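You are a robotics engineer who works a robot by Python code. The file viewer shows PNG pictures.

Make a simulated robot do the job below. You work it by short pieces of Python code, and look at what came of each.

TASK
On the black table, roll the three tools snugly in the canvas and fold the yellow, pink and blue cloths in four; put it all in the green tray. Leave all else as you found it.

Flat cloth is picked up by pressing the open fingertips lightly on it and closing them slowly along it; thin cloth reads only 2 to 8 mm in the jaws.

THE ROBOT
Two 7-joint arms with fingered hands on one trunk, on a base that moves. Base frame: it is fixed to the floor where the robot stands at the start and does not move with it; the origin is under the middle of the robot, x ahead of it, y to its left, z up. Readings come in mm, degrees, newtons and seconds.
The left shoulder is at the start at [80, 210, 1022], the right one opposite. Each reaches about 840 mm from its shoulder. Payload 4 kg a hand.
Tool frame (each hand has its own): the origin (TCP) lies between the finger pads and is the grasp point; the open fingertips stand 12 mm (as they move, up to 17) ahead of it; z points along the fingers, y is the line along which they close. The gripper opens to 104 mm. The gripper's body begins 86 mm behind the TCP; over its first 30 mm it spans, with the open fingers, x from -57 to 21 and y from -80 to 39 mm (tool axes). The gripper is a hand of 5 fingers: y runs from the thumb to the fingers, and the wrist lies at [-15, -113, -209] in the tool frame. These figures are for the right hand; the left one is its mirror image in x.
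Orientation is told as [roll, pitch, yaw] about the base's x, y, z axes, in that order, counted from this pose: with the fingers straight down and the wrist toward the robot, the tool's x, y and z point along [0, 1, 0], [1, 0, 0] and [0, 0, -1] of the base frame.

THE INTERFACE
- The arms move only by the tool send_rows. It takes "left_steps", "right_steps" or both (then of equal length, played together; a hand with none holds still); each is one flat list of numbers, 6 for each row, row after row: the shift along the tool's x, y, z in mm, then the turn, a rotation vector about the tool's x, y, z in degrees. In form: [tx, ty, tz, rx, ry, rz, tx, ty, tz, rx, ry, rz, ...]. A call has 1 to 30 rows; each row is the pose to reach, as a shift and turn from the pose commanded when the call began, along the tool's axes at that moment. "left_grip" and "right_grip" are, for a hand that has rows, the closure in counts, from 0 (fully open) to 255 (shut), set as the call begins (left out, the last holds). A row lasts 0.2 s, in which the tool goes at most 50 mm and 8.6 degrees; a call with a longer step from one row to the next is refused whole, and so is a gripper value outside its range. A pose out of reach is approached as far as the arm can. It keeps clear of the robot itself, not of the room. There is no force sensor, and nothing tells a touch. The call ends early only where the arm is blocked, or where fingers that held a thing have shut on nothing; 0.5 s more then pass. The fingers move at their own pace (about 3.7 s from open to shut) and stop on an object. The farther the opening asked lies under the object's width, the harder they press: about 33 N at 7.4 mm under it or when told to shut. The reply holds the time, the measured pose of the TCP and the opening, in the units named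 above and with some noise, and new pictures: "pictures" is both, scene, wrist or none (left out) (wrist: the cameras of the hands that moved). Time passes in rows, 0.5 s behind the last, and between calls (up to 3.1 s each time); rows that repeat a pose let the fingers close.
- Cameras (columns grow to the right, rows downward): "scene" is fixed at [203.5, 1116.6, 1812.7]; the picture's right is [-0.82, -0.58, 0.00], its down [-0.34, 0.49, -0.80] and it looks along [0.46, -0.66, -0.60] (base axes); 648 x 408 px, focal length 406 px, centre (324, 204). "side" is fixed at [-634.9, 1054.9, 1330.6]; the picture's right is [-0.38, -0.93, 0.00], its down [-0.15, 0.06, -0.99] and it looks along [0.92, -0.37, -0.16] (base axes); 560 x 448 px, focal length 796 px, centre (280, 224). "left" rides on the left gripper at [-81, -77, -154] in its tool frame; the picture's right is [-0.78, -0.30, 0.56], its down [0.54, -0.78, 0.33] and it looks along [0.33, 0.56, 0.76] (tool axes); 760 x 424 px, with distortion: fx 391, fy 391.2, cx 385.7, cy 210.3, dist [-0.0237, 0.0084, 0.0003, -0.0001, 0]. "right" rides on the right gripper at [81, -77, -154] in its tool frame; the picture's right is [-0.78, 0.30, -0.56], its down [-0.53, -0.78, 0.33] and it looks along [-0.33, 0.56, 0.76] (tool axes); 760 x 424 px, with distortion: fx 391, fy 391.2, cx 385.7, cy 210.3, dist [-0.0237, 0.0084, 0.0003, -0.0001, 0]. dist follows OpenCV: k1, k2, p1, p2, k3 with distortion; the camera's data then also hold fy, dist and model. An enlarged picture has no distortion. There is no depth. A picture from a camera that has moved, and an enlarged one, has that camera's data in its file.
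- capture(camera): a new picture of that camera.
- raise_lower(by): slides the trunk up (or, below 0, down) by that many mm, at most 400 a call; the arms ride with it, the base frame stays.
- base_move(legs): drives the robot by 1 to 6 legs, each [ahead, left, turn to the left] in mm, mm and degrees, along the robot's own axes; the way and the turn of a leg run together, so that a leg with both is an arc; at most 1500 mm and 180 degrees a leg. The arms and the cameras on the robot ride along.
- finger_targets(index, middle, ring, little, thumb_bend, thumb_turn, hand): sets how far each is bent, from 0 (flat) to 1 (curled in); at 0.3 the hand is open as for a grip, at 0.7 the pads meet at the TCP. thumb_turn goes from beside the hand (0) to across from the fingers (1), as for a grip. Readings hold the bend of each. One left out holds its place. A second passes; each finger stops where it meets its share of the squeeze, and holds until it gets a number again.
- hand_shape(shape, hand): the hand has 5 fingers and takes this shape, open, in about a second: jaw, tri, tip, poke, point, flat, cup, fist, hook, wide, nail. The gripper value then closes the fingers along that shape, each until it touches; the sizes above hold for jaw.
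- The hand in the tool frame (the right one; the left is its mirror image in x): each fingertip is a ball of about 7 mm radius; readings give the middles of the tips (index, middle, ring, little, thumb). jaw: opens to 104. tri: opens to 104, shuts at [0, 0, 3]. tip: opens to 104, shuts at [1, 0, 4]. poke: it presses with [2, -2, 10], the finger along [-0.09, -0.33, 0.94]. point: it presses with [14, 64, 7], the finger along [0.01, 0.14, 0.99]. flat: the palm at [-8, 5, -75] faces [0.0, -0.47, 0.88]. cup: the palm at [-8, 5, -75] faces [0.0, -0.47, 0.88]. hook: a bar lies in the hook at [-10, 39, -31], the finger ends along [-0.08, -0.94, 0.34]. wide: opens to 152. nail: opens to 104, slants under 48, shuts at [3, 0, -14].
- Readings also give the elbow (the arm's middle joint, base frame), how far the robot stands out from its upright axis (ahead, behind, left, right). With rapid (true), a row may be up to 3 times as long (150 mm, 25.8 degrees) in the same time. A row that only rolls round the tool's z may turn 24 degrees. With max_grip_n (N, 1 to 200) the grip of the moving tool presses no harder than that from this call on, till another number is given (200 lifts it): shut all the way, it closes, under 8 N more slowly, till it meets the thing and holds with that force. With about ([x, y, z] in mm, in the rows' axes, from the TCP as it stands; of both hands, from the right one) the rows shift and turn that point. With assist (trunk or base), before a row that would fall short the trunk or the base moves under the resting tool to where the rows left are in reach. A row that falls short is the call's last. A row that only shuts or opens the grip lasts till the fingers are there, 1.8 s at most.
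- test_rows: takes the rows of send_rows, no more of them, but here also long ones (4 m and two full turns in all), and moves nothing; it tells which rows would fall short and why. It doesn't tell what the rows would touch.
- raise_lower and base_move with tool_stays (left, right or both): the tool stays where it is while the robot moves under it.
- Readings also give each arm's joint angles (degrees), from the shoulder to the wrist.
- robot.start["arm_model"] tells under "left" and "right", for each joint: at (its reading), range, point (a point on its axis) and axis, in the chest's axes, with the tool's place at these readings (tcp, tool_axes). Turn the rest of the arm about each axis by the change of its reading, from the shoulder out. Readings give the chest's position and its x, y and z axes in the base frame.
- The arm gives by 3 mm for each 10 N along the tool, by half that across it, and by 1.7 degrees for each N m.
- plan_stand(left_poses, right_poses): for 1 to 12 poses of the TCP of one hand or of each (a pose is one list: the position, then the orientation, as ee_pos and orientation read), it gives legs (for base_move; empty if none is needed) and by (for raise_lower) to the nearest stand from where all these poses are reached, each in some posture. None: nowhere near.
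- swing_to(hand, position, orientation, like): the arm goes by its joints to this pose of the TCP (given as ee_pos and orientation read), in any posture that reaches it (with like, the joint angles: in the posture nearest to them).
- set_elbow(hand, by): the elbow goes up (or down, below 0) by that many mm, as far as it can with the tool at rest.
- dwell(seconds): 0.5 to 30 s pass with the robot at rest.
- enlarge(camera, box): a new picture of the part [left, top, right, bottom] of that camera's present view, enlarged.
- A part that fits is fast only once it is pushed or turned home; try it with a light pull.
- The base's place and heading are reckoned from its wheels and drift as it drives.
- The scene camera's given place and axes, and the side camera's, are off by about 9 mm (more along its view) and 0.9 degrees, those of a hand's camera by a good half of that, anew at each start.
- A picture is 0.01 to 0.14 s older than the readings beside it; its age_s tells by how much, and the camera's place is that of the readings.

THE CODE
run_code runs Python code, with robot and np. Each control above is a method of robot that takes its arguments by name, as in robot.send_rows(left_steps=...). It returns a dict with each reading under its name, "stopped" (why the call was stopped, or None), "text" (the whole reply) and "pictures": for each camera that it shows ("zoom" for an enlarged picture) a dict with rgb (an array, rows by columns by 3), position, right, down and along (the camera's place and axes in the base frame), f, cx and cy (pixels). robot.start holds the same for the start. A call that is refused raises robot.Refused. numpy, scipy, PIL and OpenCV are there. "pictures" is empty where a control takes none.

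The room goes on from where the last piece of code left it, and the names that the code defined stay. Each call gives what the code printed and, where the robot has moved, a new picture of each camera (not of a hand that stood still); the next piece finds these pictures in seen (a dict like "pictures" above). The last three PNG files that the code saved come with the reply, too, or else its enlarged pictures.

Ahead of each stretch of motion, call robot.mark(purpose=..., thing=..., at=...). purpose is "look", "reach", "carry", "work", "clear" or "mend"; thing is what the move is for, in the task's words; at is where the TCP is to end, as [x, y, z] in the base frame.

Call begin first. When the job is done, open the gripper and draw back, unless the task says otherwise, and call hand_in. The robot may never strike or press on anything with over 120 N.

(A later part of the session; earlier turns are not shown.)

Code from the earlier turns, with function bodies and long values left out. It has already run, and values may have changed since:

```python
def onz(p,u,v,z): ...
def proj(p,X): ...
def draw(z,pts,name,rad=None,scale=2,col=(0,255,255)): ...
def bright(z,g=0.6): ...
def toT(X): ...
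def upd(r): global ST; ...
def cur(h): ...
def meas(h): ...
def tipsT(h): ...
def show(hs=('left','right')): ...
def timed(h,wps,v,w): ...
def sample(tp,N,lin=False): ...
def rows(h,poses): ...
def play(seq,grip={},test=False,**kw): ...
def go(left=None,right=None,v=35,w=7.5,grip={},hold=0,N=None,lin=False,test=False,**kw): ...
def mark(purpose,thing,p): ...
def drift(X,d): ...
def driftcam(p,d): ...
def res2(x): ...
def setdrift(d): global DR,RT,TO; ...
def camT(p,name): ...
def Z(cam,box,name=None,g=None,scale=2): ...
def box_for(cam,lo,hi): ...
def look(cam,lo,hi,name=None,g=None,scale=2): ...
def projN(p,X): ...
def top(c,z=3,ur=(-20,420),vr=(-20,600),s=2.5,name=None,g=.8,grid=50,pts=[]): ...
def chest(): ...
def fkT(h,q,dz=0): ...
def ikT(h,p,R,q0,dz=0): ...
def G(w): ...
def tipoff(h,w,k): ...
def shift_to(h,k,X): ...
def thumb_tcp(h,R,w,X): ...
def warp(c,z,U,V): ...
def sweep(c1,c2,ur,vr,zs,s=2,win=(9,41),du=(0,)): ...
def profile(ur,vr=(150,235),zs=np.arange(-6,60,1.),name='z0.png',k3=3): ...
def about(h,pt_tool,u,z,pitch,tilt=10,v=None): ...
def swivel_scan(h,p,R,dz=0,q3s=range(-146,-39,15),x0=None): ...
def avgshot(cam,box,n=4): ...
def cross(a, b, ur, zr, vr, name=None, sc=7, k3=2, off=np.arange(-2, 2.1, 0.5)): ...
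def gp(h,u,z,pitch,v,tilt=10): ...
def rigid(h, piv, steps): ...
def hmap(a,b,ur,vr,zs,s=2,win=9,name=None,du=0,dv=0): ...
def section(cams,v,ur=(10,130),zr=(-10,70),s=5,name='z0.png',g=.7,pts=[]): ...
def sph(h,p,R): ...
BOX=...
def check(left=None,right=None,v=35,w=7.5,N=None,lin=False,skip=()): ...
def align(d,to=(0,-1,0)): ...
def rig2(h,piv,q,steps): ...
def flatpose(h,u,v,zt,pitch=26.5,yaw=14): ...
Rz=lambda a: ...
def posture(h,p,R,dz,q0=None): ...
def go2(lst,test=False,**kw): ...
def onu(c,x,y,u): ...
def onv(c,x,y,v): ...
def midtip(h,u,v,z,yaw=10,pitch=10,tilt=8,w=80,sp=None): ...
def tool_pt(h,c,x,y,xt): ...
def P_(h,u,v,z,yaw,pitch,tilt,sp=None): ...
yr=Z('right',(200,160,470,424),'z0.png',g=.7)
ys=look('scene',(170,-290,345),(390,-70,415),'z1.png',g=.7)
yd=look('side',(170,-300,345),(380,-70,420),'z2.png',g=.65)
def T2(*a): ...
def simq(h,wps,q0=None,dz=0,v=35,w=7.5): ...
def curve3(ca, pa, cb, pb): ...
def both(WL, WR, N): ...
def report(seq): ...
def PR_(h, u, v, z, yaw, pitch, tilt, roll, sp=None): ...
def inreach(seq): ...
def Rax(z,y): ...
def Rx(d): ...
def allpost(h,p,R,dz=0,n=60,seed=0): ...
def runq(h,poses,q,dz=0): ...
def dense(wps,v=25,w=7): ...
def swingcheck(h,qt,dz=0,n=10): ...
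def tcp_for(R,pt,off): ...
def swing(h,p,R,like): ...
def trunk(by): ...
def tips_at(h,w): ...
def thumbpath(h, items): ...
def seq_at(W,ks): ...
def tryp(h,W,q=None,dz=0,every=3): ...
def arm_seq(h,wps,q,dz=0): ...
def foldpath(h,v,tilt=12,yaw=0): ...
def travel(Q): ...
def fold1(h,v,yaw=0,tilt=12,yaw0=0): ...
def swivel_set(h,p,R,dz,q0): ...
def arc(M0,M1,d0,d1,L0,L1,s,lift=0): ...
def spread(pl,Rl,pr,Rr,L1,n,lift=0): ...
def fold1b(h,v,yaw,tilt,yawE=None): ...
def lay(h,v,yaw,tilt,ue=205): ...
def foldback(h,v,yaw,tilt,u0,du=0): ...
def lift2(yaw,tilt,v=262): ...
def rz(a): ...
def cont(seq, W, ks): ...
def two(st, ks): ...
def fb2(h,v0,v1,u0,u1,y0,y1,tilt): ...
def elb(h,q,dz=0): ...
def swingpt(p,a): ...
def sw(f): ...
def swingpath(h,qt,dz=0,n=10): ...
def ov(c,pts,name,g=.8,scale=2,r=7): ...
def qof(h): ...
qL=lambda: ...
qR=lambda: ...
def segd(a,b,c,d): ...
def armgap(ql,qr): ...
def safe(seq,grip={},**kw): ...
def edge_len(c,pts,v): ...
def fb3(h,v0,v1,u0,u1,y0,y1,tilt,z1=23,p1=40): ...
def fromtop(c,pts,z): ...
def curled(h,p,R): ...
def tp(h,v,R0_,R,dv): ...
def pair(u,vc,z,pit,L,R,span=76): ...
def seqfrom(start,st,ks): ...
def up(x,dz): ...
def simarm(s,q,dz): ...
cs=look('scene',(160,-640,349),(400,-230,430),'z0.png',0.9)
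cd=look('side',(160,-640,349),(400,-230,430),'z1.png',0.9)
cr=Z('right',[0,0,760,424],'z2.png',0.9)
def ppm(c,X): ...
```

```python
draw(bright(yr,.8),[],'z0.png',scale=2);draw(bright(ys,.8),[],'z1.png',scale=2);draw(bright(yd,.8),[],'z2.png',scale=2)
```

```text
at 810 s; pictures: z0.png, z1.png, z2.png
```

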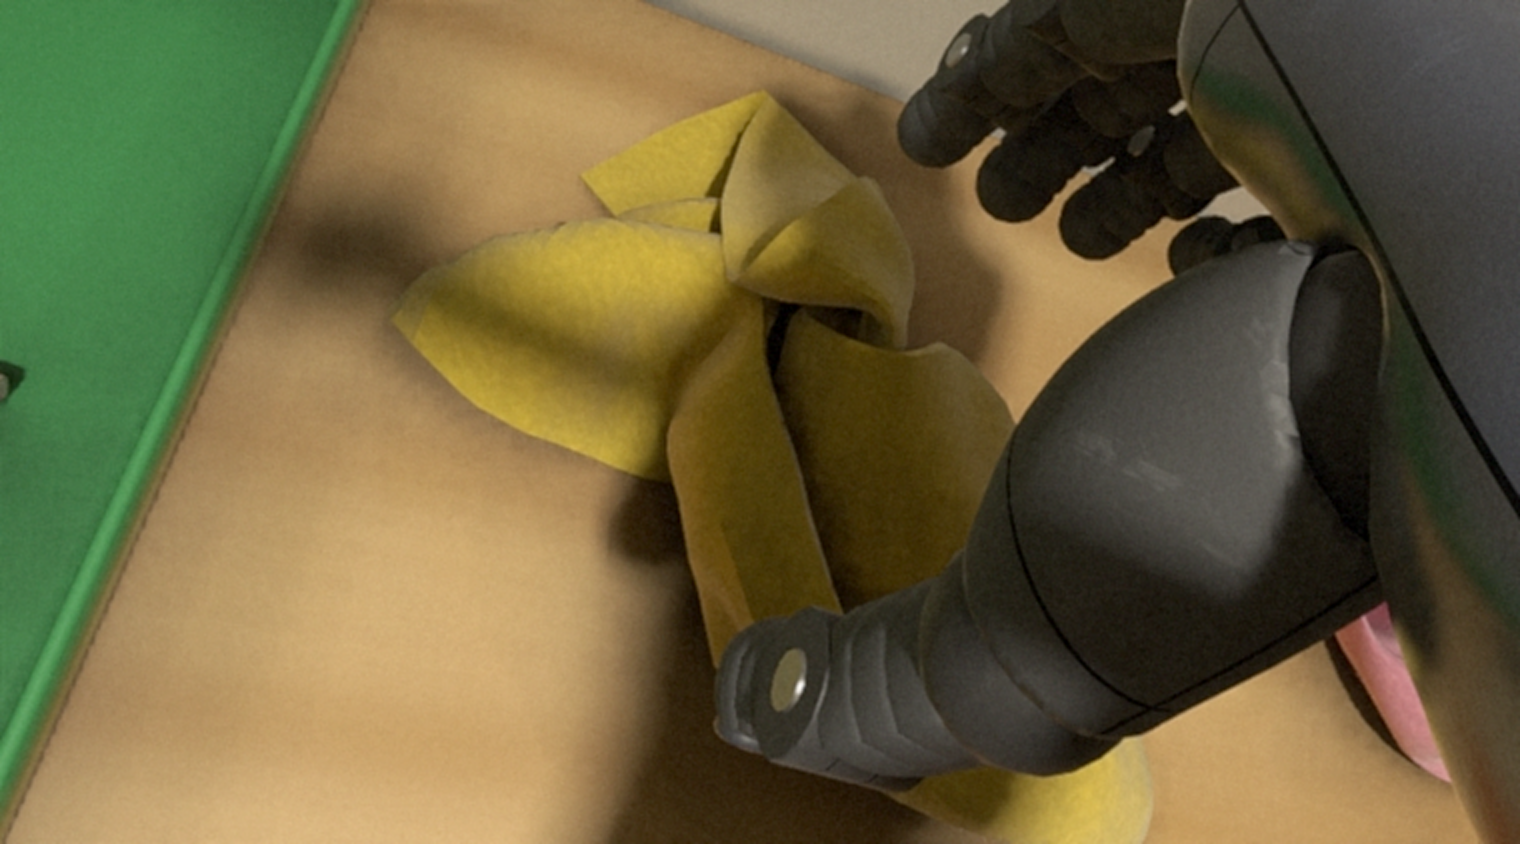

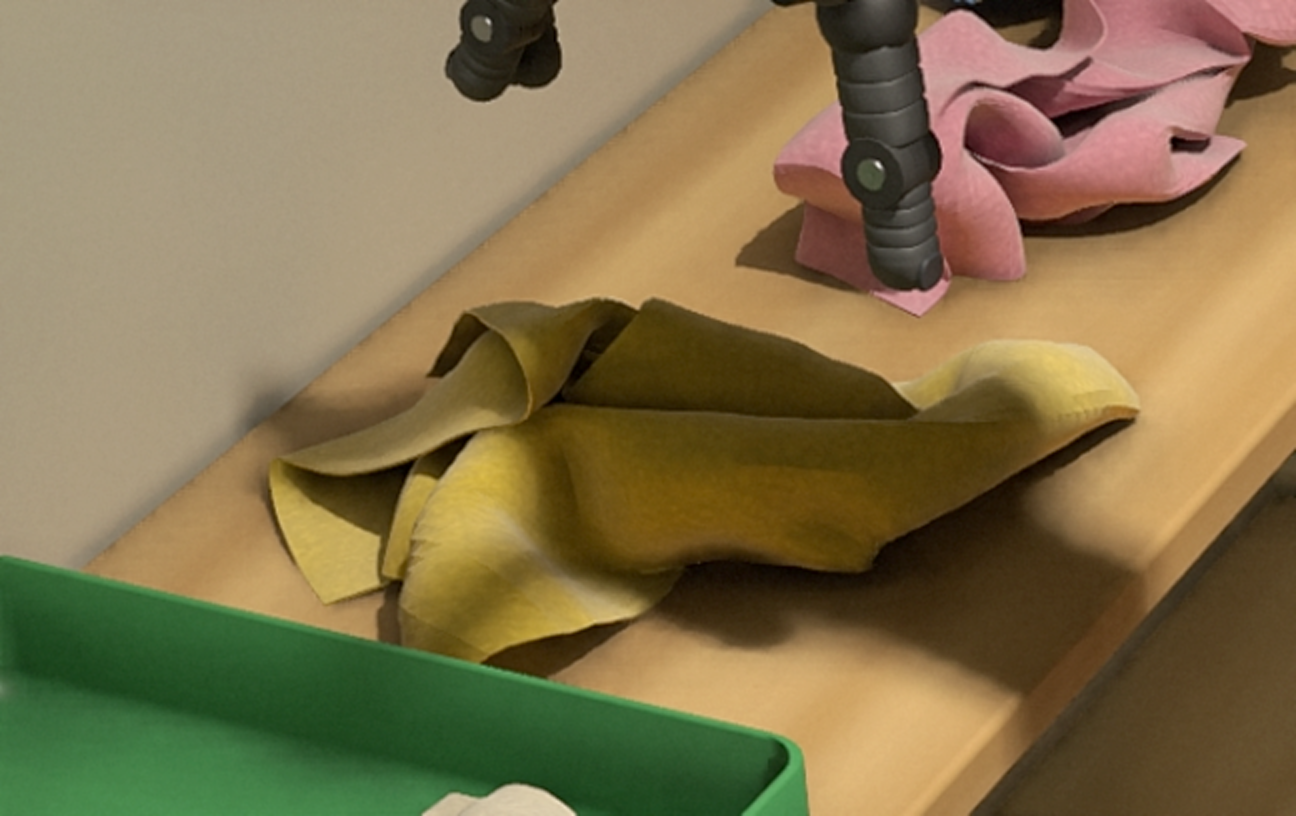

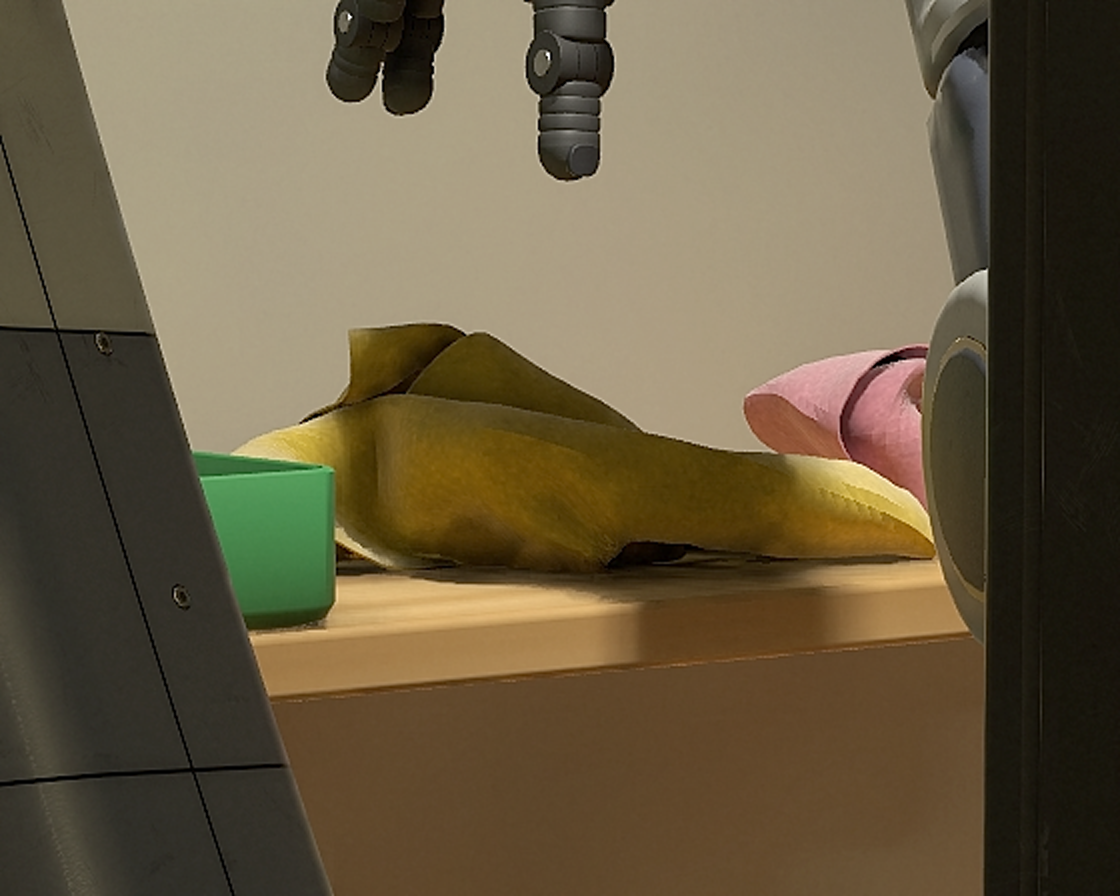

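```python
print('flat',onz(ys,920/2,315/2,351).round(1))
for z in(390,400,410,416,425): print('raised',onz(cs,729/2,265/2,z).round(1))
print('shoulder',fkT('right',qR(),0)[2][1].round(), fkT('right',qR(),0)[2].round())
print(BOX)
for p in[(272,-450,400),(305,-320,360),(300,-520,400),(330,-600,420),(370,-500,370)]:
    for R in[(-45,0,0),(-45,15,0),(-45,30,0),(-30,15,20),(-60,15,0),(-30,30,0),(-30,45,0)]:
        m=arm_seq('right',[cur('right'),P_('right',230,-200,480,-20,25,10),P_('right',*p,*R)],qR(),0)
        print(p,R,m[0],m[1])
```

```text
flat [ 267.8 -280.2  351. ]
raised [ 306.4 -512.3  390. ]
raised [ 296.  -491.1  400. ]
raised [ 285.6 -470.   410. ]
raised [ 279.3 -457.3  416. ]
raised [ 270.  -438.2  425. ]
shoulder [-262.   -9.  601.] [[-262.   -9.  671.]
 [-262.   -9.  601.]
 [-232.   -6.  516.]
 [-181.   10.  312.]
 [-123.  -33.  379.]
 [  23. -128.  485.]
 [  86.  -99.  478.]]
{'shelf': ((159, -665, 330), (400, 295, 349)), 'tray': ((159, -29, 349), (380, 292, 388)), 'wall': ((400, -900, -800), (500, 900, 1500)), 'upper': ((163, 308, 510), (400, 900, 528)), 'table': ((0, -600, -26), (400, 590, -1)), 'cab': ((0, 590, -800), (400, 1000, 60)), 'shelf2': ((-500, -770, 330), (102, -558, 349))}
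(272, -450, 400) (-45, 0, 0) (22, np.float64(0.0), 325, 14) [ 36.  79.  21.  24. -21. -65.   1.]
(272, -450, 400) (-45, 15, 0) (29, np.float64(0.0), 325, 8) [ 30.  64.  25.  49. -20. -58.  -5.]
(272, -450, 400) (-45, 30, 0) (29, np.float64(0.0), 325, 7) [ 25.  54.  30.  62. -16. -43. -10.]
(272, -450, 400) (-30, 15, 20) (28, np.float64(0.0), 325, 11) [ 42.  71.  34.  34.  11. -64. -32.]
(272, -450, 400) (-60, 15, 0) (29, np.float64(0.0), 325, 9) [ 27.  66.  23.  46. -37. -59.  19.]
(272, -450, 400) (-30, 30, 0) (29, np.float64(0.0), 325, 7) [ 31.  55.  31.  59.   8. -49. -36.]
(272, -450, 400) (-30, 45, 0) (29, np.float64(0.0), 325, 7) [ 30.  46.  32.  63.  31. -35. -53.]
(305, -320, 360) (-45, 0, 0) (27, np.float64(0.0), 330, 12) [ 19.  64.  20.  47. -26. -72.  10.]
(305, -320, 360) (-45, 15, 0) (29, np.float64(0.0), 330, 8) [ 14.  53.  23.  63. -28. -61.  10.]
(305, -320, 360) (-45, 30, 0) (29, np.float64(0.0), 330, 9) [  7.  43.  28.  71. -33. -43.  14.]
(305, -320, 360) (-30, 15, 20) (28, np.float64(0.0), 330, 7) [ 23.  54.  33.  60.   9. -65. -21.]
(305, -320, 360) (-60, 15, 0) (29, np.float64(0.0), 330, 10) [ 11.  55.  21.  57. -45. -64.  33.]
(305, -320, 360) (-30, 30, 0) (29, np.float64(0.0), 330, 7) [ 13.  42.  29.  73.  -4. -44. -17.]
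(305, -320, 360) (-30, 45, 0) (29, np.float64(0.0), 330, 10) [ 12.  33.  30.  75.  11. -24. -26.]
(300, -520, 400) (-45, 0, 0) (2, np.float64(33.2), 325, 19) [ 43.  88.  16.   4. -18. -48.   2.]
(300, -520, 400) (-45, 15, 0) (5, np.float64(0.0), 325, 19) [ 42.  84.  21.   8. -21. -39.   1.]
(300, -520, 400) (-45, 30, 0) (29, np.float64(0.0), 325, 10) [ 35.  67.  29.  34. -17. -31. -11.]
(300, -520, 400) (-30, 15, 20) (2, np.float64(26.0), 325, 15) [ 52.  84.  33.   4.  14. -45. -38.]
(300, -520, 400) (-60, 15, 0) (2, np.float64(1.8), 325, 22) [ 39.  85.  16.   4. -40. -41.  32.]
(300, -520, 400) (-30, 30, 0) (26, np.float64(0.0), 325, 11) [ 42.  70.  30.  28.  12. -37. -44.]
(300, -520, 400) (-30, 45, 0) (29, np.float64(0.0), 325, 11) [ 40.  61.  34.  35.  41. -29. -72.]
(330, -600, 420) (-45, 0, 0) (2, np.float64(90.6), 324, 18) [ 46.  87.   6.   4.  -6. -37.   0.]
(330, -600, 420) (-45, 15, 0) (2, np.float64(59.3), 324, 19) [ 46.  85.  12.   4. -12. -27.  -1.]
(330, -600, 420) (-45, 30, 0) (2, np.float64(34.1), 324, 16) [ 46.  82.  19.   4. -15. -15.  -4.]
(330, -600, 420) (-30, 15, 20) (2, np.float64(86.0), 324, 17) [ 52.  84.  25.   4.  22. -36. -38.]
(330, -600, 420) (-60, 15, 0) (2, np.float64(60.7), 324, 21) [ 43.  85.   6.   4. -30. -30.  30.]
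(330, -600, 420) (-30, 30, 0) (2, np.float64(44.1), 324, 15) [ 49.  82.  30.   4.  18. -21. -53.]
(330, -600, 420) (-30, 45, 0) (2, np.float64(32.7), 324, 15) [ 50.  78.  46.   4.  50. -18. -99.]
(370, -500, 370) (-45, 0, 0) (2, np.float64(64.0), 326, 23) [ 38.  84.  10.   4. -16. -39.  10.]
(370, -500, 370) (-45, 15, 0) (2, np.float64(32.5), 326, 16) [ 37.  81.  14.   4. -25. -29.  14.]
(370, -500, 370) (-45, 30, 0) (2, np.float64(7.6), 326, 26) [ 37.  78.  14.   4. -41. -15.  29.]
(370, -500, 370) (-30, 15, 20) (2, np.float64(51.9), 326, 16) [ 45.  80.  30.   4.  15. -34. -35.]
(370, -500, 370) (-60, 15, 0) (2, np.float64(38.6), 326, 18) [ 34.  81.   9.   4. -42. -34.  43.]
(370, -500, 370) (-30, 30, 0) (2, np.float64(12.3), 326, 16) [ 41.  78.  29.   4.  10. -17. -43.]
(370, -500, 370) (-30, 45, 0) (2, np.float64(2.2), 326, 46) [  41.   73.   50.    4.   65.  -15. -117.]
at 810 s; pictures: none, as the robot has not moved
```

```python
cpk=cs
WR=[P_('right',212,-70,470,2,38,14),P_('right',220,-250,505,-22,26,8),P_('right',255,-425,482,-40,16,3)]
WL=[P_('left',195,150,462,10,42,24),P_('left',75,265,420,0,28,40),P_('left',10,375,235,-15,12,66)]
seq=seq_at({'left':WL,'right':WR},[4,11,20]);report(seq);print(inreach(seq))
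simarm(seq,{'left':qL(),'right':qR()},0)
print([np.linalg.norm(np.diff([p for p,R in seq[h]],axis=0),axis=1).max().round() for h in seq])
```

```text
rows 20 span 152 872 {'ltray': (33, 0, 11), 'rtray': (37, 0, 11), 'lupper': (34, 7, 7)}
True
   left (13, np.float64(0.0), 119, 8) [  6. -27.  23.  99.  97. -62. -36.] [-417.  385.  344.]
   right (26, np.float64(0.0), 319, 5) [ 30.  68.  24.  60. -12. -72. -12.] [ -22. -136.  472.]
[np.float64(30.0), np.float64(29.0)]
at 810 s; pictures: scene, side
```

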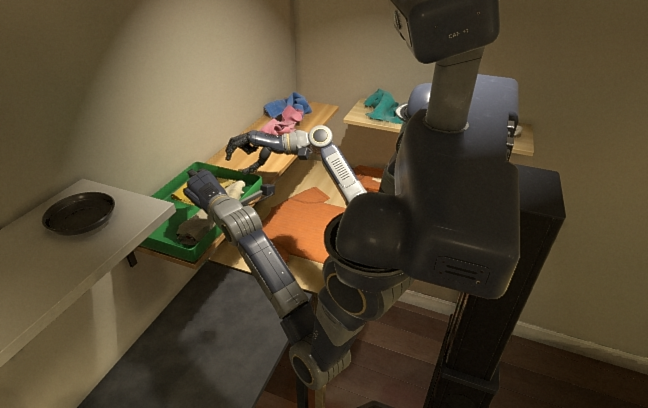

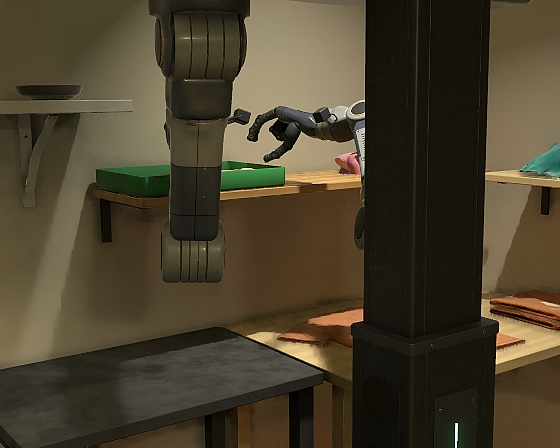

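```python
mark('reach','pink cloth: its raised corner',(275,-452,402))
safe(seq);show()
cr=look('right',(215,-510,350),(340,-390,430),'z0.png',.8)
cs=look('scene',(215,-510,350),(340,-390,480),'z1.png',.8)
draw(bright(cpk,.9),[],'z2.png',scale=2)
print(cr['position'])
```

```text
left t 815.5 pos [ 11.5 374.4 234.7] err [ 1.5 -0.6 -0.3] rot err [-0.1  0.1 -0. ] open 42.8 elbow [-419.  388.  344.] q [  6. -27.  23.  99.  97. -62. -36.]
right t 815.5 pos [ 255.6 -427.5  480.7] err [ 0.6 -2.5 -1.3] rot err [ 0.1 -0.1 -0.3] open 43.2 elbow [ -24. -137.  473.] q [ 31.  68.  24.  60. -12. -72. -12.]
[ 210.3 -300.   610. ]
at 816 s; pictures: scene, right, left, side, z0.png, z1.png, z2.png
```

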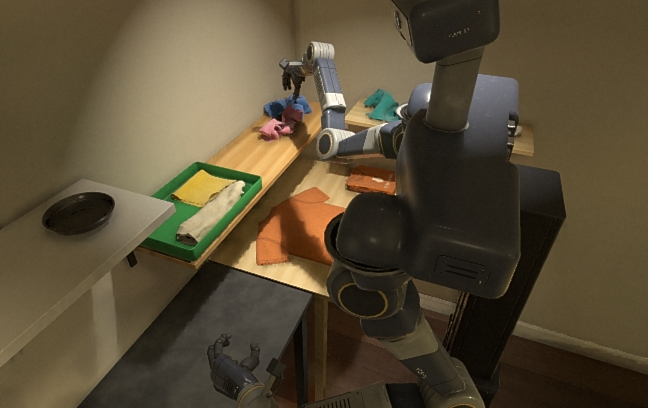

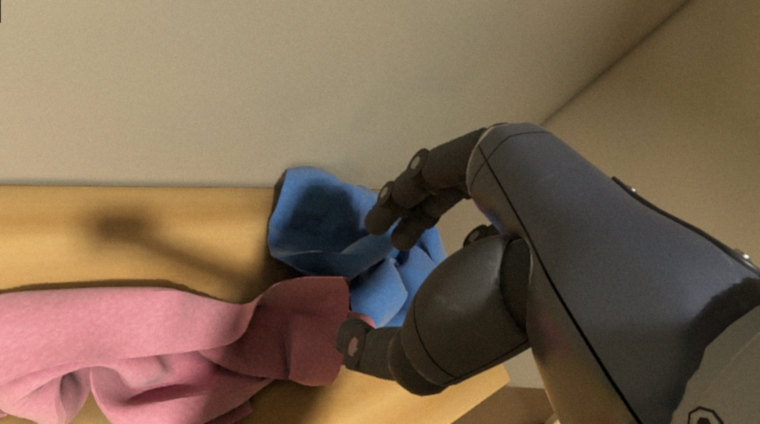

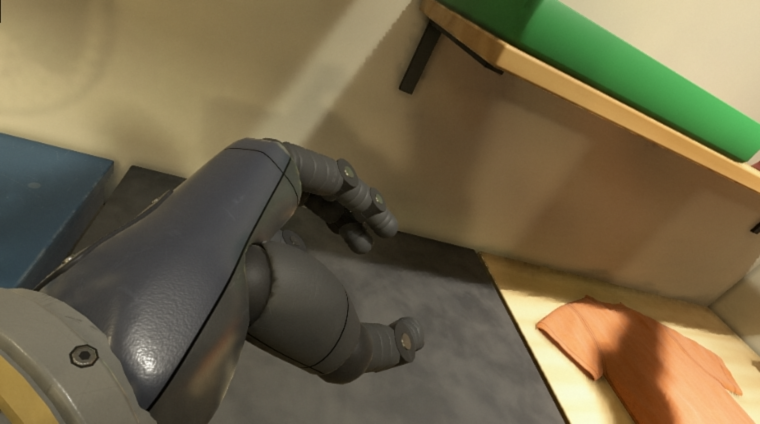

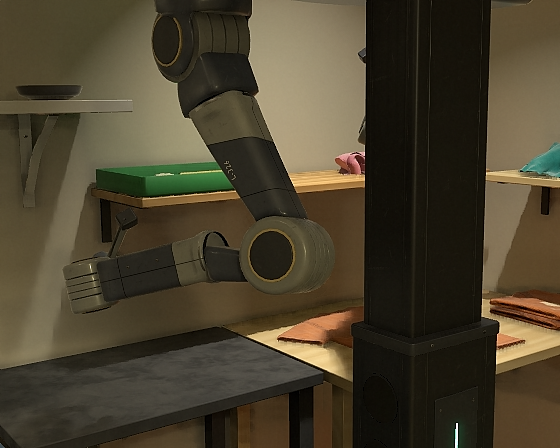

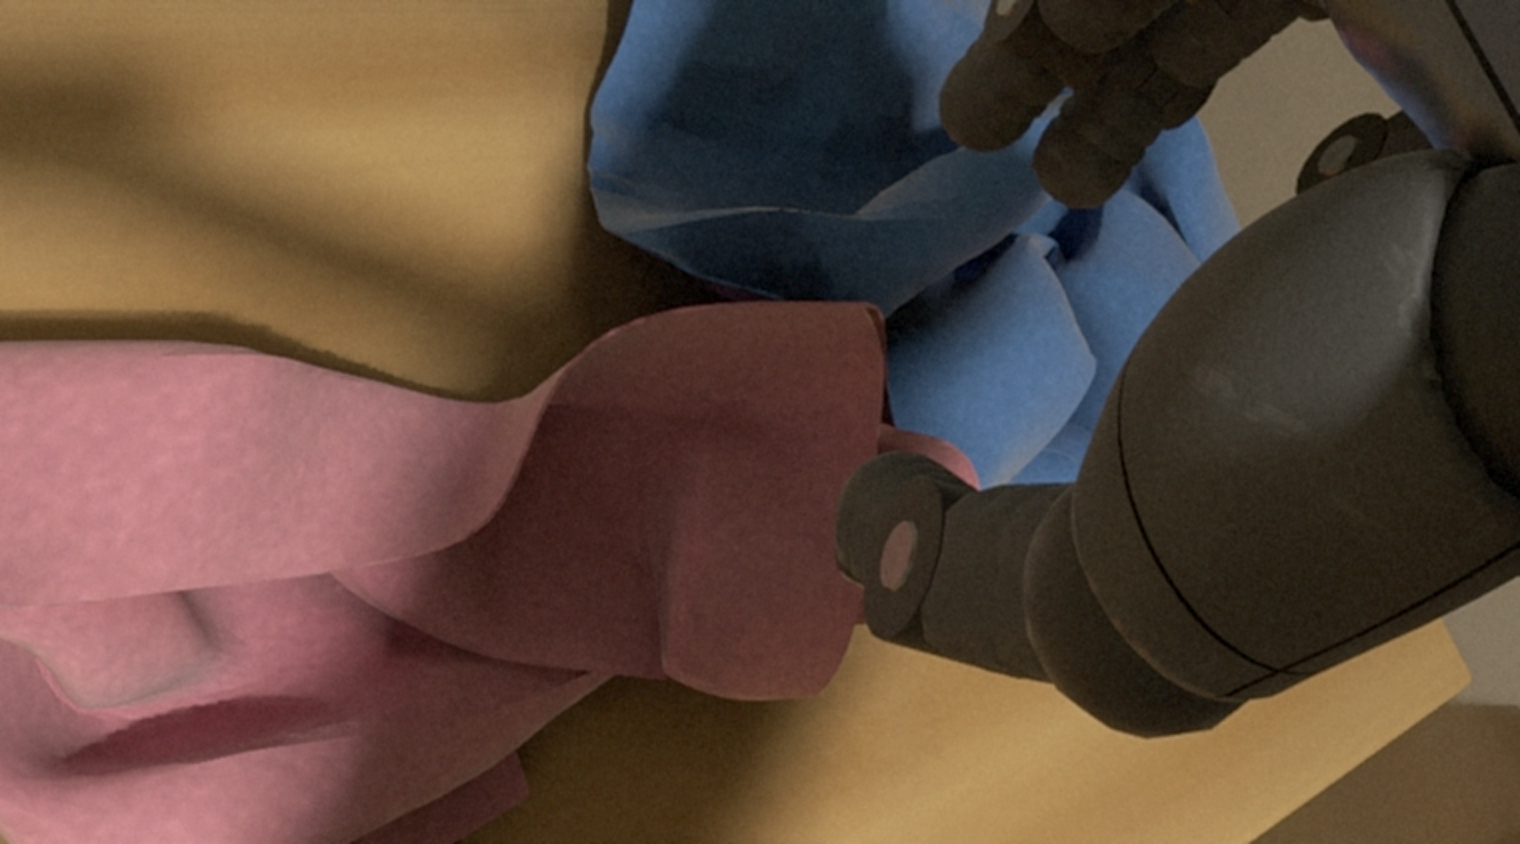

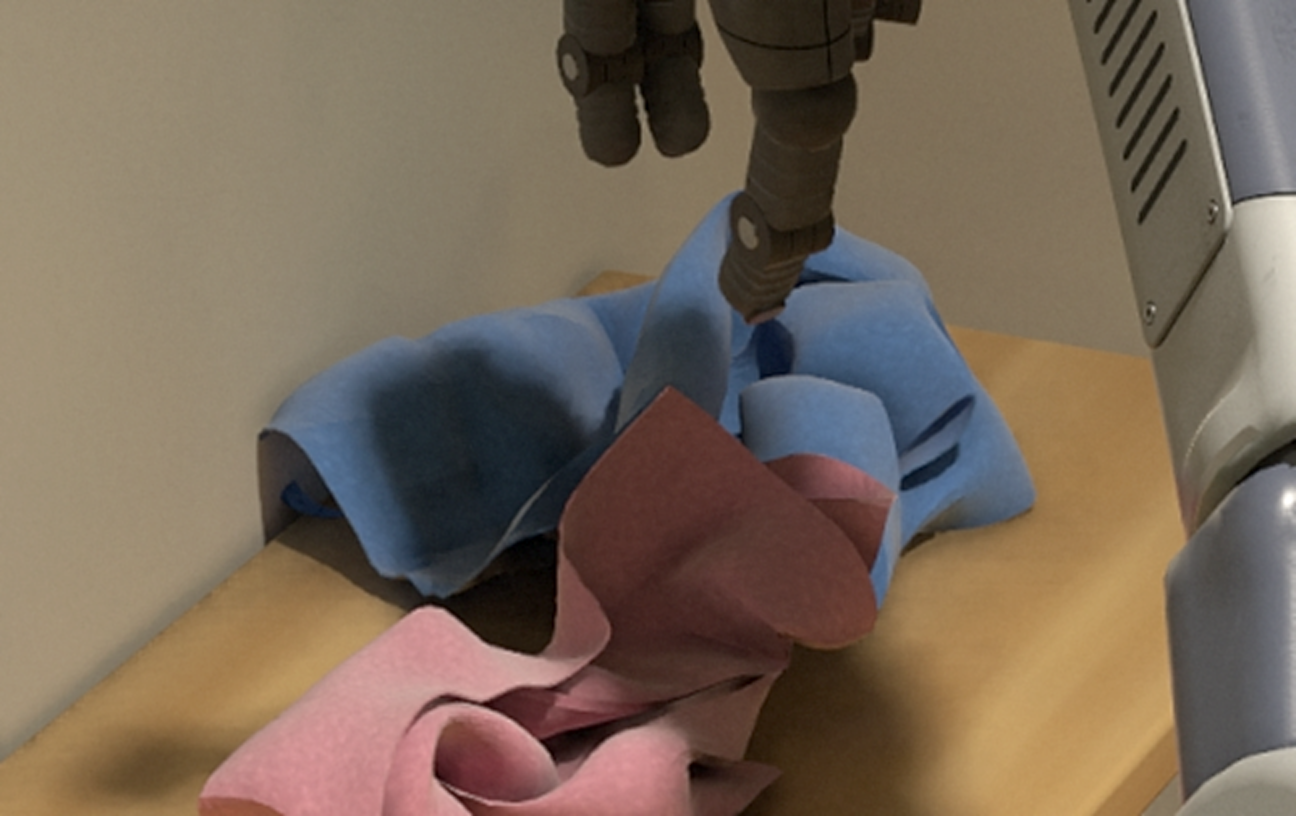

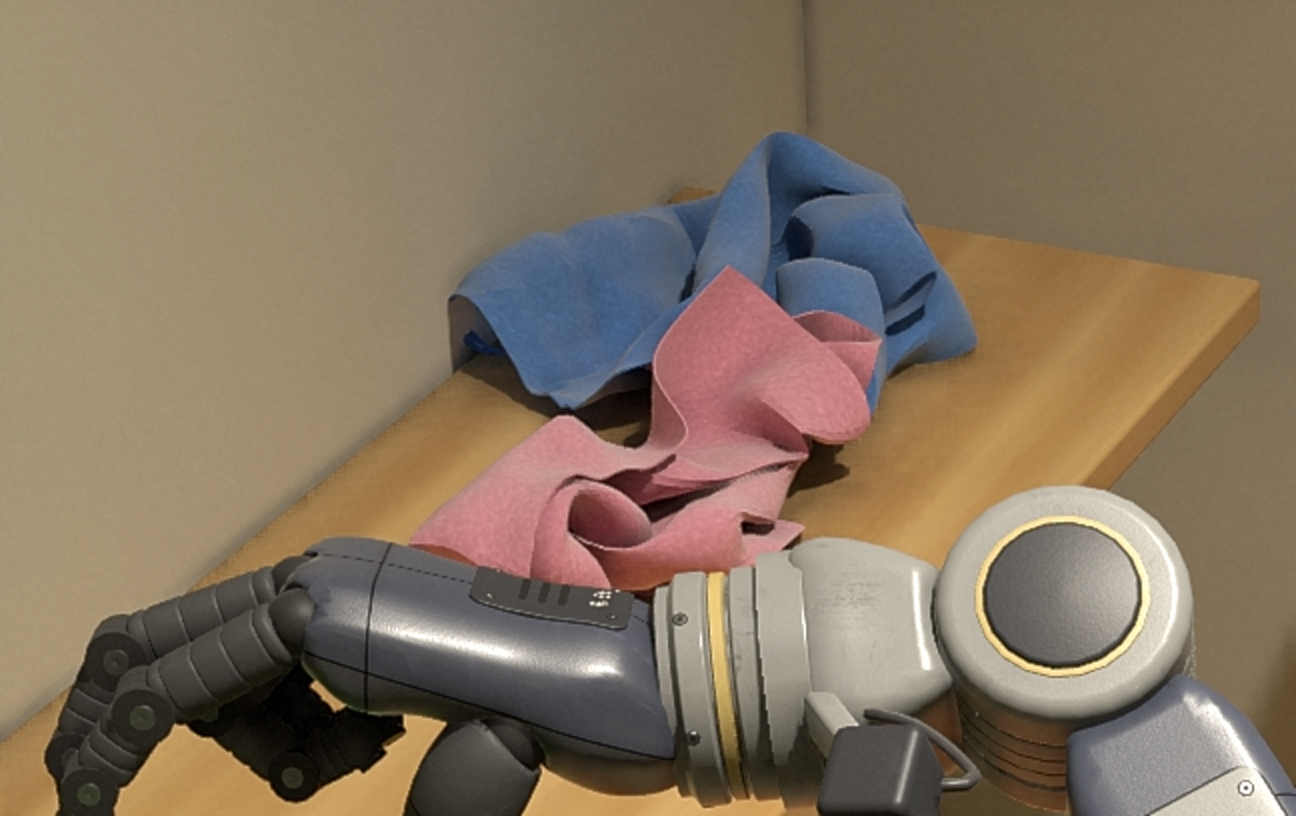

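```python
tip,e=T2((cr,868,305),(cs,671,387));print(tip,e)
cr1=look('right',tip-[30,25,35],tip+[25,35,10],'z0.png',.55)
cs1=look('scene',tip-[45,25,45],tip+[25,35,10],'z1.png',.6)
cs2=look('scene',(215,-400,349),(340,-260,410),'z2.png',.9)
```

```text
[ 284.  -466.7  411. ] [0.1, 0.1]
at 816 s; pictures: z0.png, z1.png, z2.png
```

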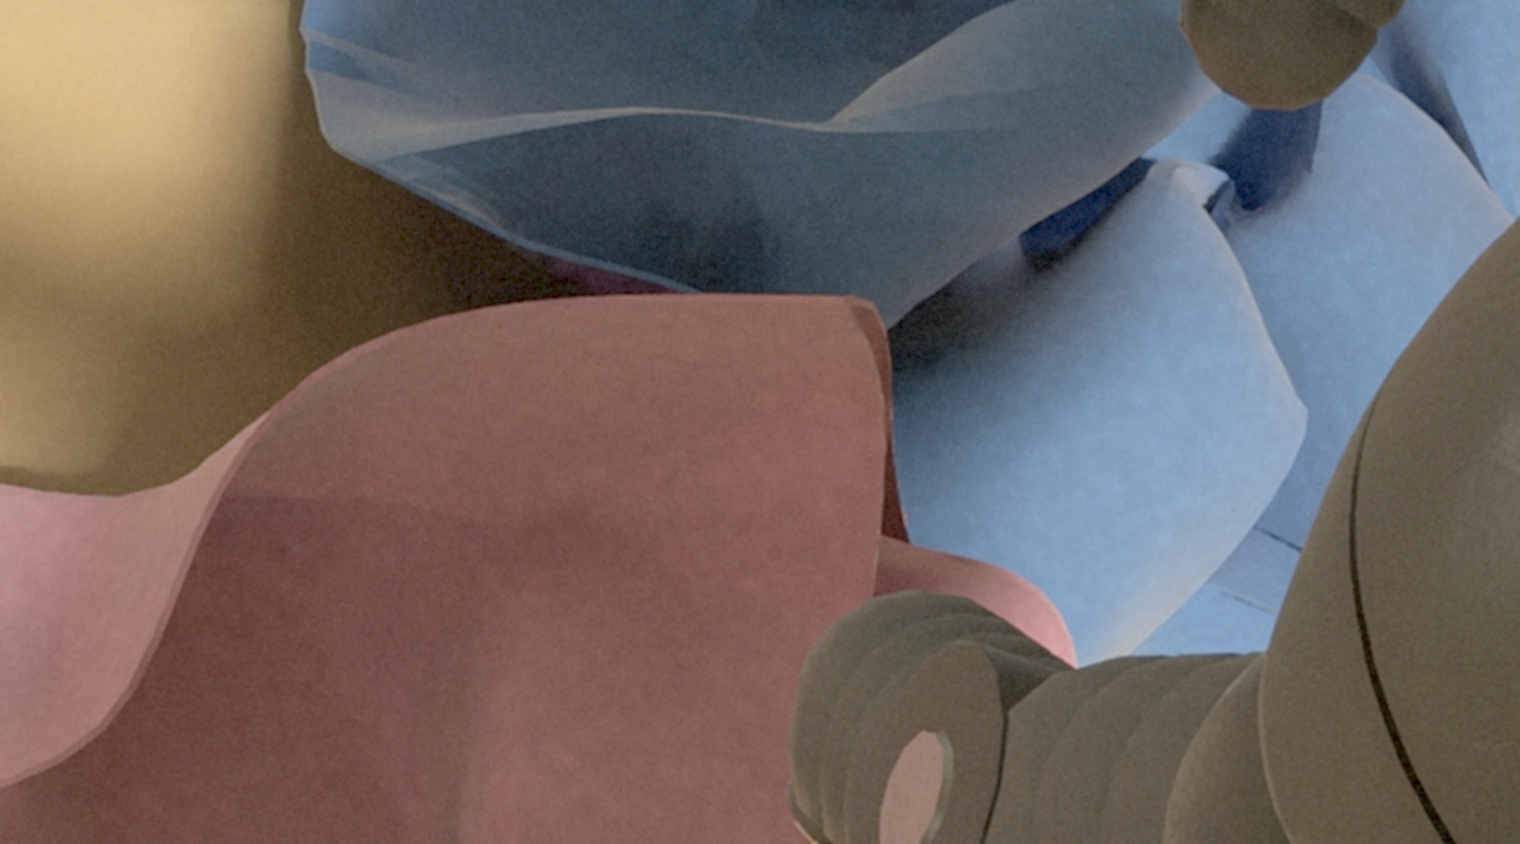

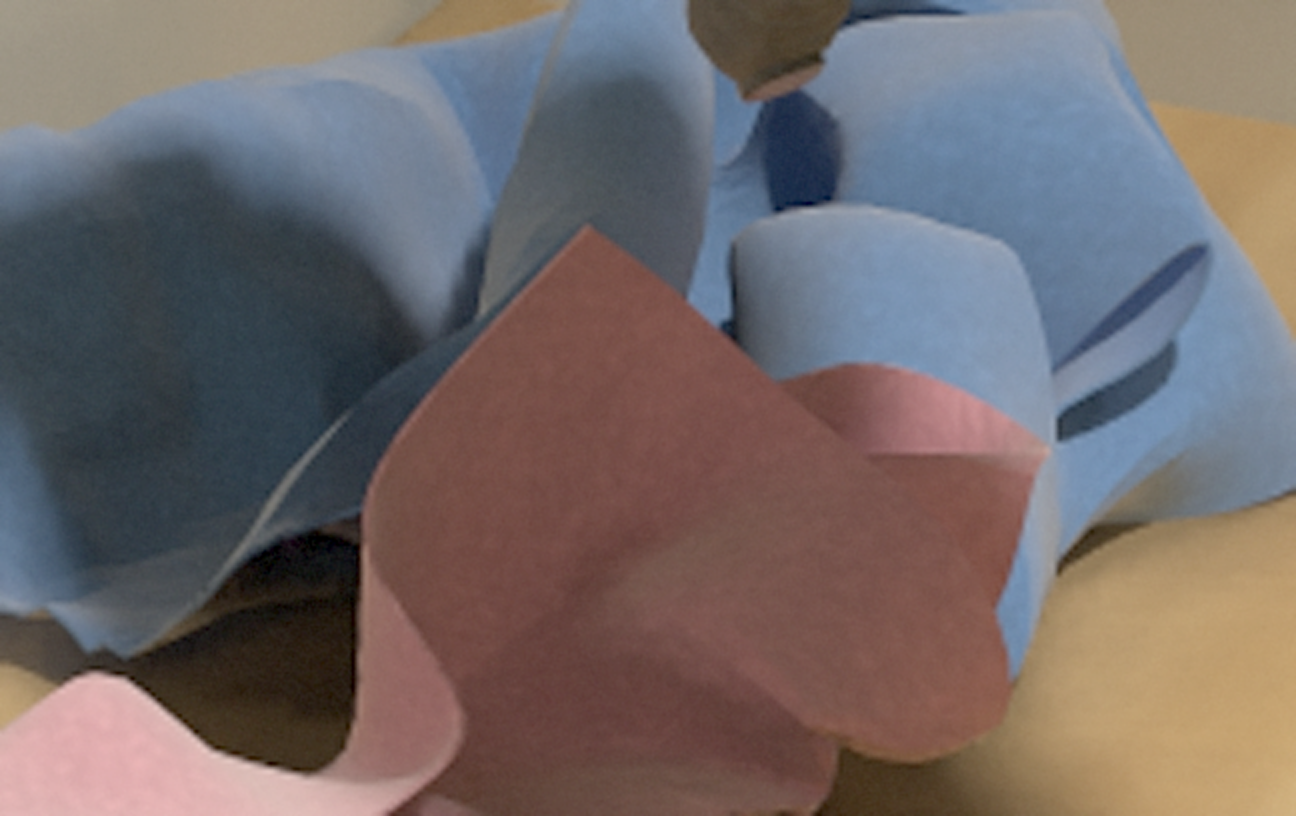

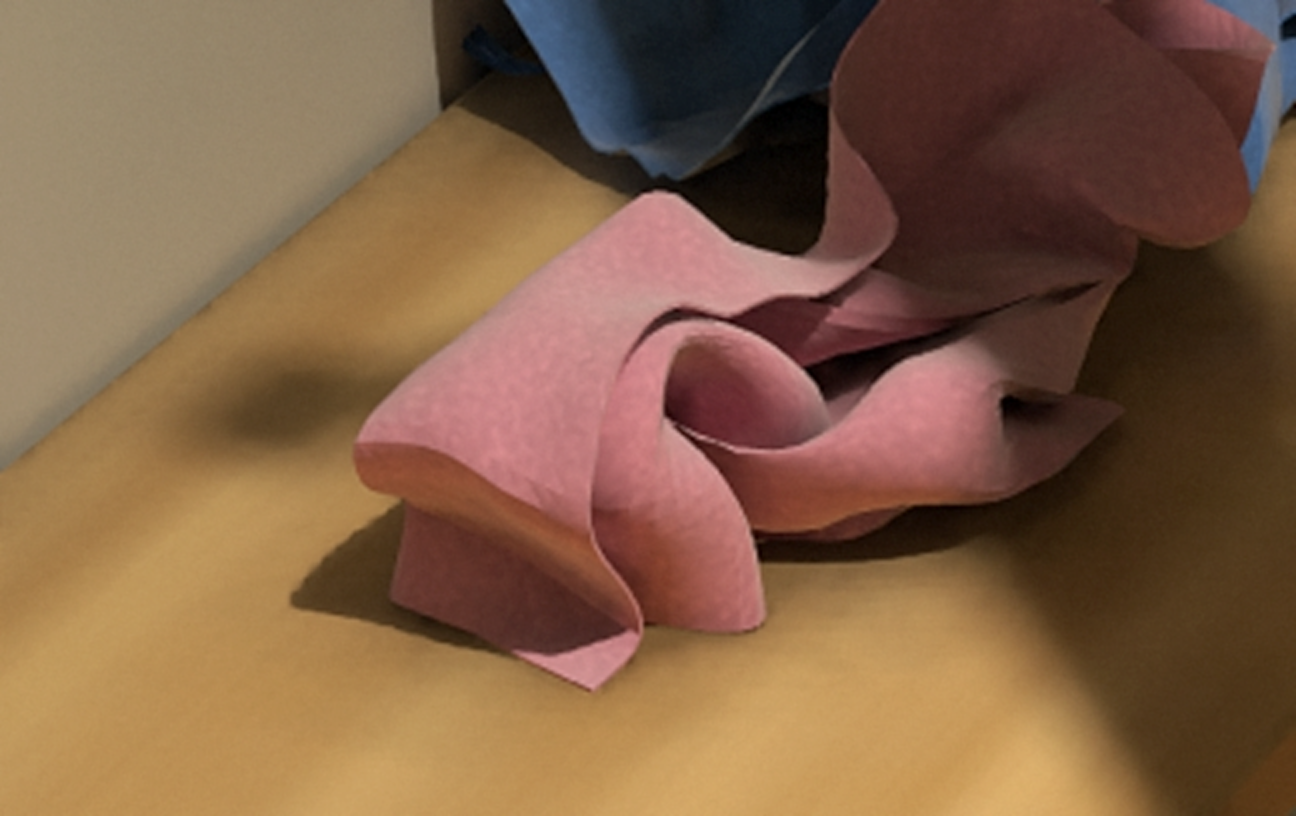

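```python
cr2=Z('right',[0,212,380,424],'z0.png',.7)
```

```text
at 816 s; pictures: z0.png
```

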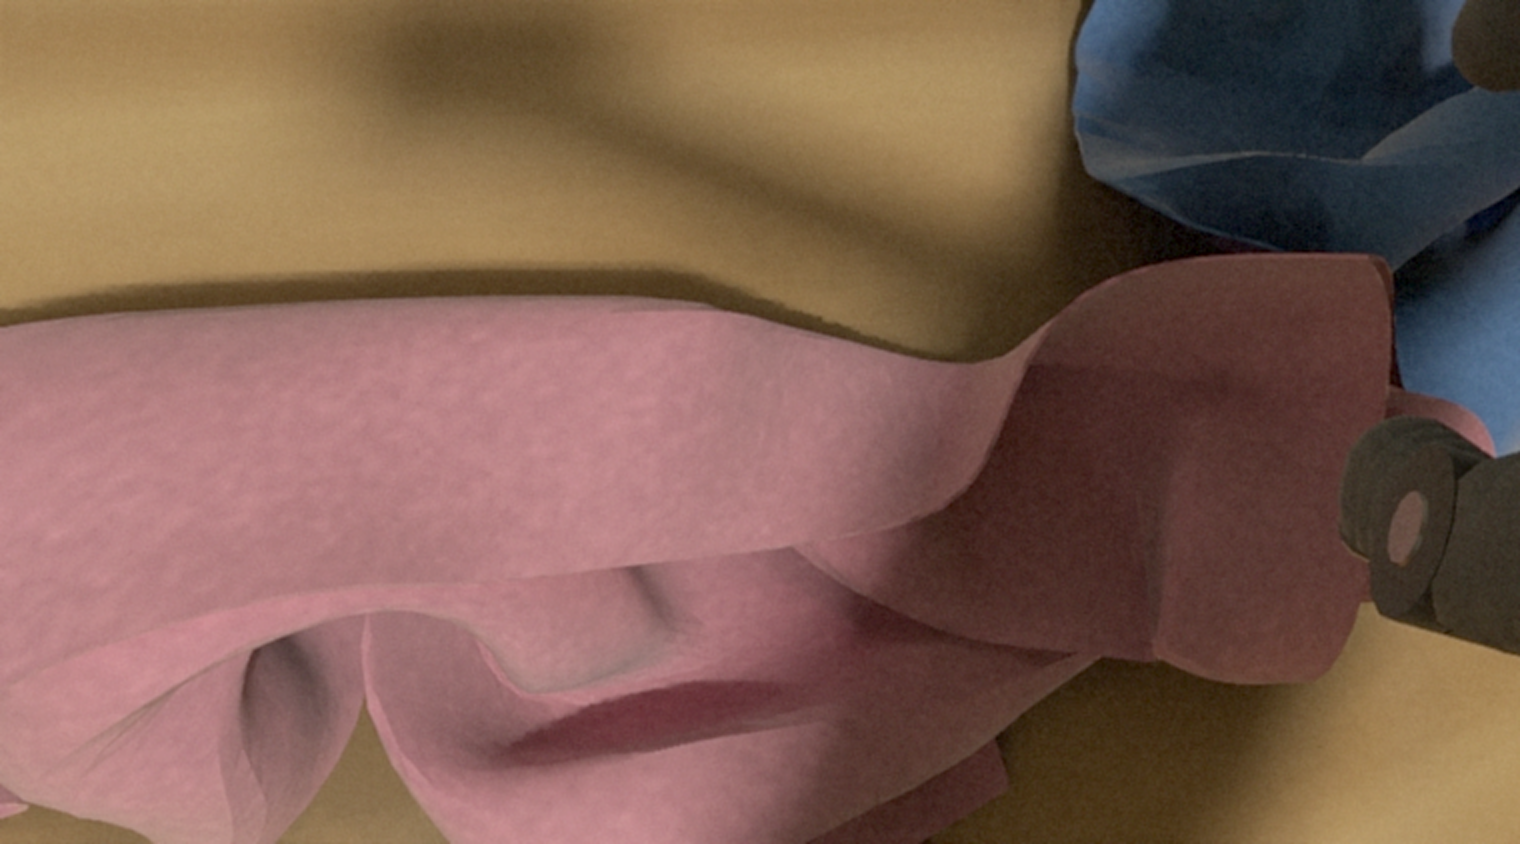

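```python
hemS=[(590,530),(592,470),(600,400),(625,355),(660,318),(685,307),(730,313),(770,300),(820,295),(865,268),(893,235),(893,210),(865,160),(838,125),(832,80),(850,35),(880,0)]
hemR=[(20,675),(130,632),(260,598),(400,583),(560,572),(700,558),(800,545),(900,525),(960,497),(1000,425),(1030,360),(1080,295),(1140,266)]
c=curve3(cr2,hemR,cs2,hemS)
for x in c: print(x)
P=np.array([x[:3] for x in c])
P=np.vstack([[268,-280,351],onz(cs2,640/2,625/2,356),P,tip])
print(P[:3].round(),np.linalg.norm(np.diff(P,axis=0),axis=1).round(),np.linalg.norm(np.diff(P,axis=0),axis=1).sum())
print('right edge',curve3(cr1,[(860,310),(880,400),(882,500),(876,590)],cs1,[(590,228),(680,297),(780,380),(870,455),(950,540),(995,610)]))
print('left edge',curve3(cr1,[(750,295),(600,295),(450,315),(330,360),(260,420)],cs1,[(590,228),(500,315),(420,405),(375,475),(365,550),(420,630)]))
```

```text
[274.3, -300.0, 391.6, 0.3]
[280.3, -308.6, 378.3, 0.0]
[275.6, -318.4, 394.9, 0.0]
[273.5, -330.4, 395.5, 0.1]
[272.2, -347.2, 388.0, 0.0]
[270.8, -363.9, 383.0, 0.1]
[269.8, -377.4, 379.6, 0.0]
[268.9, -391.2, 379.4, 0.0]
[270.9, -401.3, 378.1, 0.0]
[285.1, -418.1, 362.2, 0.1]
[285.4, -411.7, 391.3, 0.0]
[316.3, -455.1, 334.6, 0.0]
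[301.2, -440.8, 382.4, 0.0]
[[ 268. -280.  351.]
 [ 266. -294.  356.]
 [ 274. -300.  392.]] [15. 37. 17. 20. 12. 18. 17. 14. 14. 10. 27. 30. 78. 52. 42.] 404.51480450744896
right edge [[283.4, -467.7, 410.0, 0.0], [276.5, -471.4, 403.2, 0.0], [268.4, -470.9, 398.4, 0.0], [260.9, -468.4, 395.7, 0.0]]
left edge [[288.3, -459.3, 406.2, 0.0], [293.6, -448.5, 399.3, 0.1], [297.2, -437.6, 391.8, 0.0], [295.0, -426.7, 388.8, 1.1], [288.8, -415.3, 394.6, 0.8]]
at 816 s; pictures: none, as the robot has not moved
```

```python
cd2=look('side',(245,-330,345),(330,-265,405),'z0.png',.8)
cs3=look('scene',(245,-330,345),(330,-265,405),'z1.png',.8)
cr3=Z('right',[0,280,130,424],'z2.png',.8)
print(tips_at('right',35),tips_at('right',2))
```

```text
[[  9.   24.5   4. ]
 [ -9.   24.5   4. ]
 [  0.  -25.5   3. ]] [[ 9.  8.  4.]
 [-9.  8.  4.]
 [ 0. -9.  3.]]
at 816 s; pictures: z0.png, z1.png, z2.png
```

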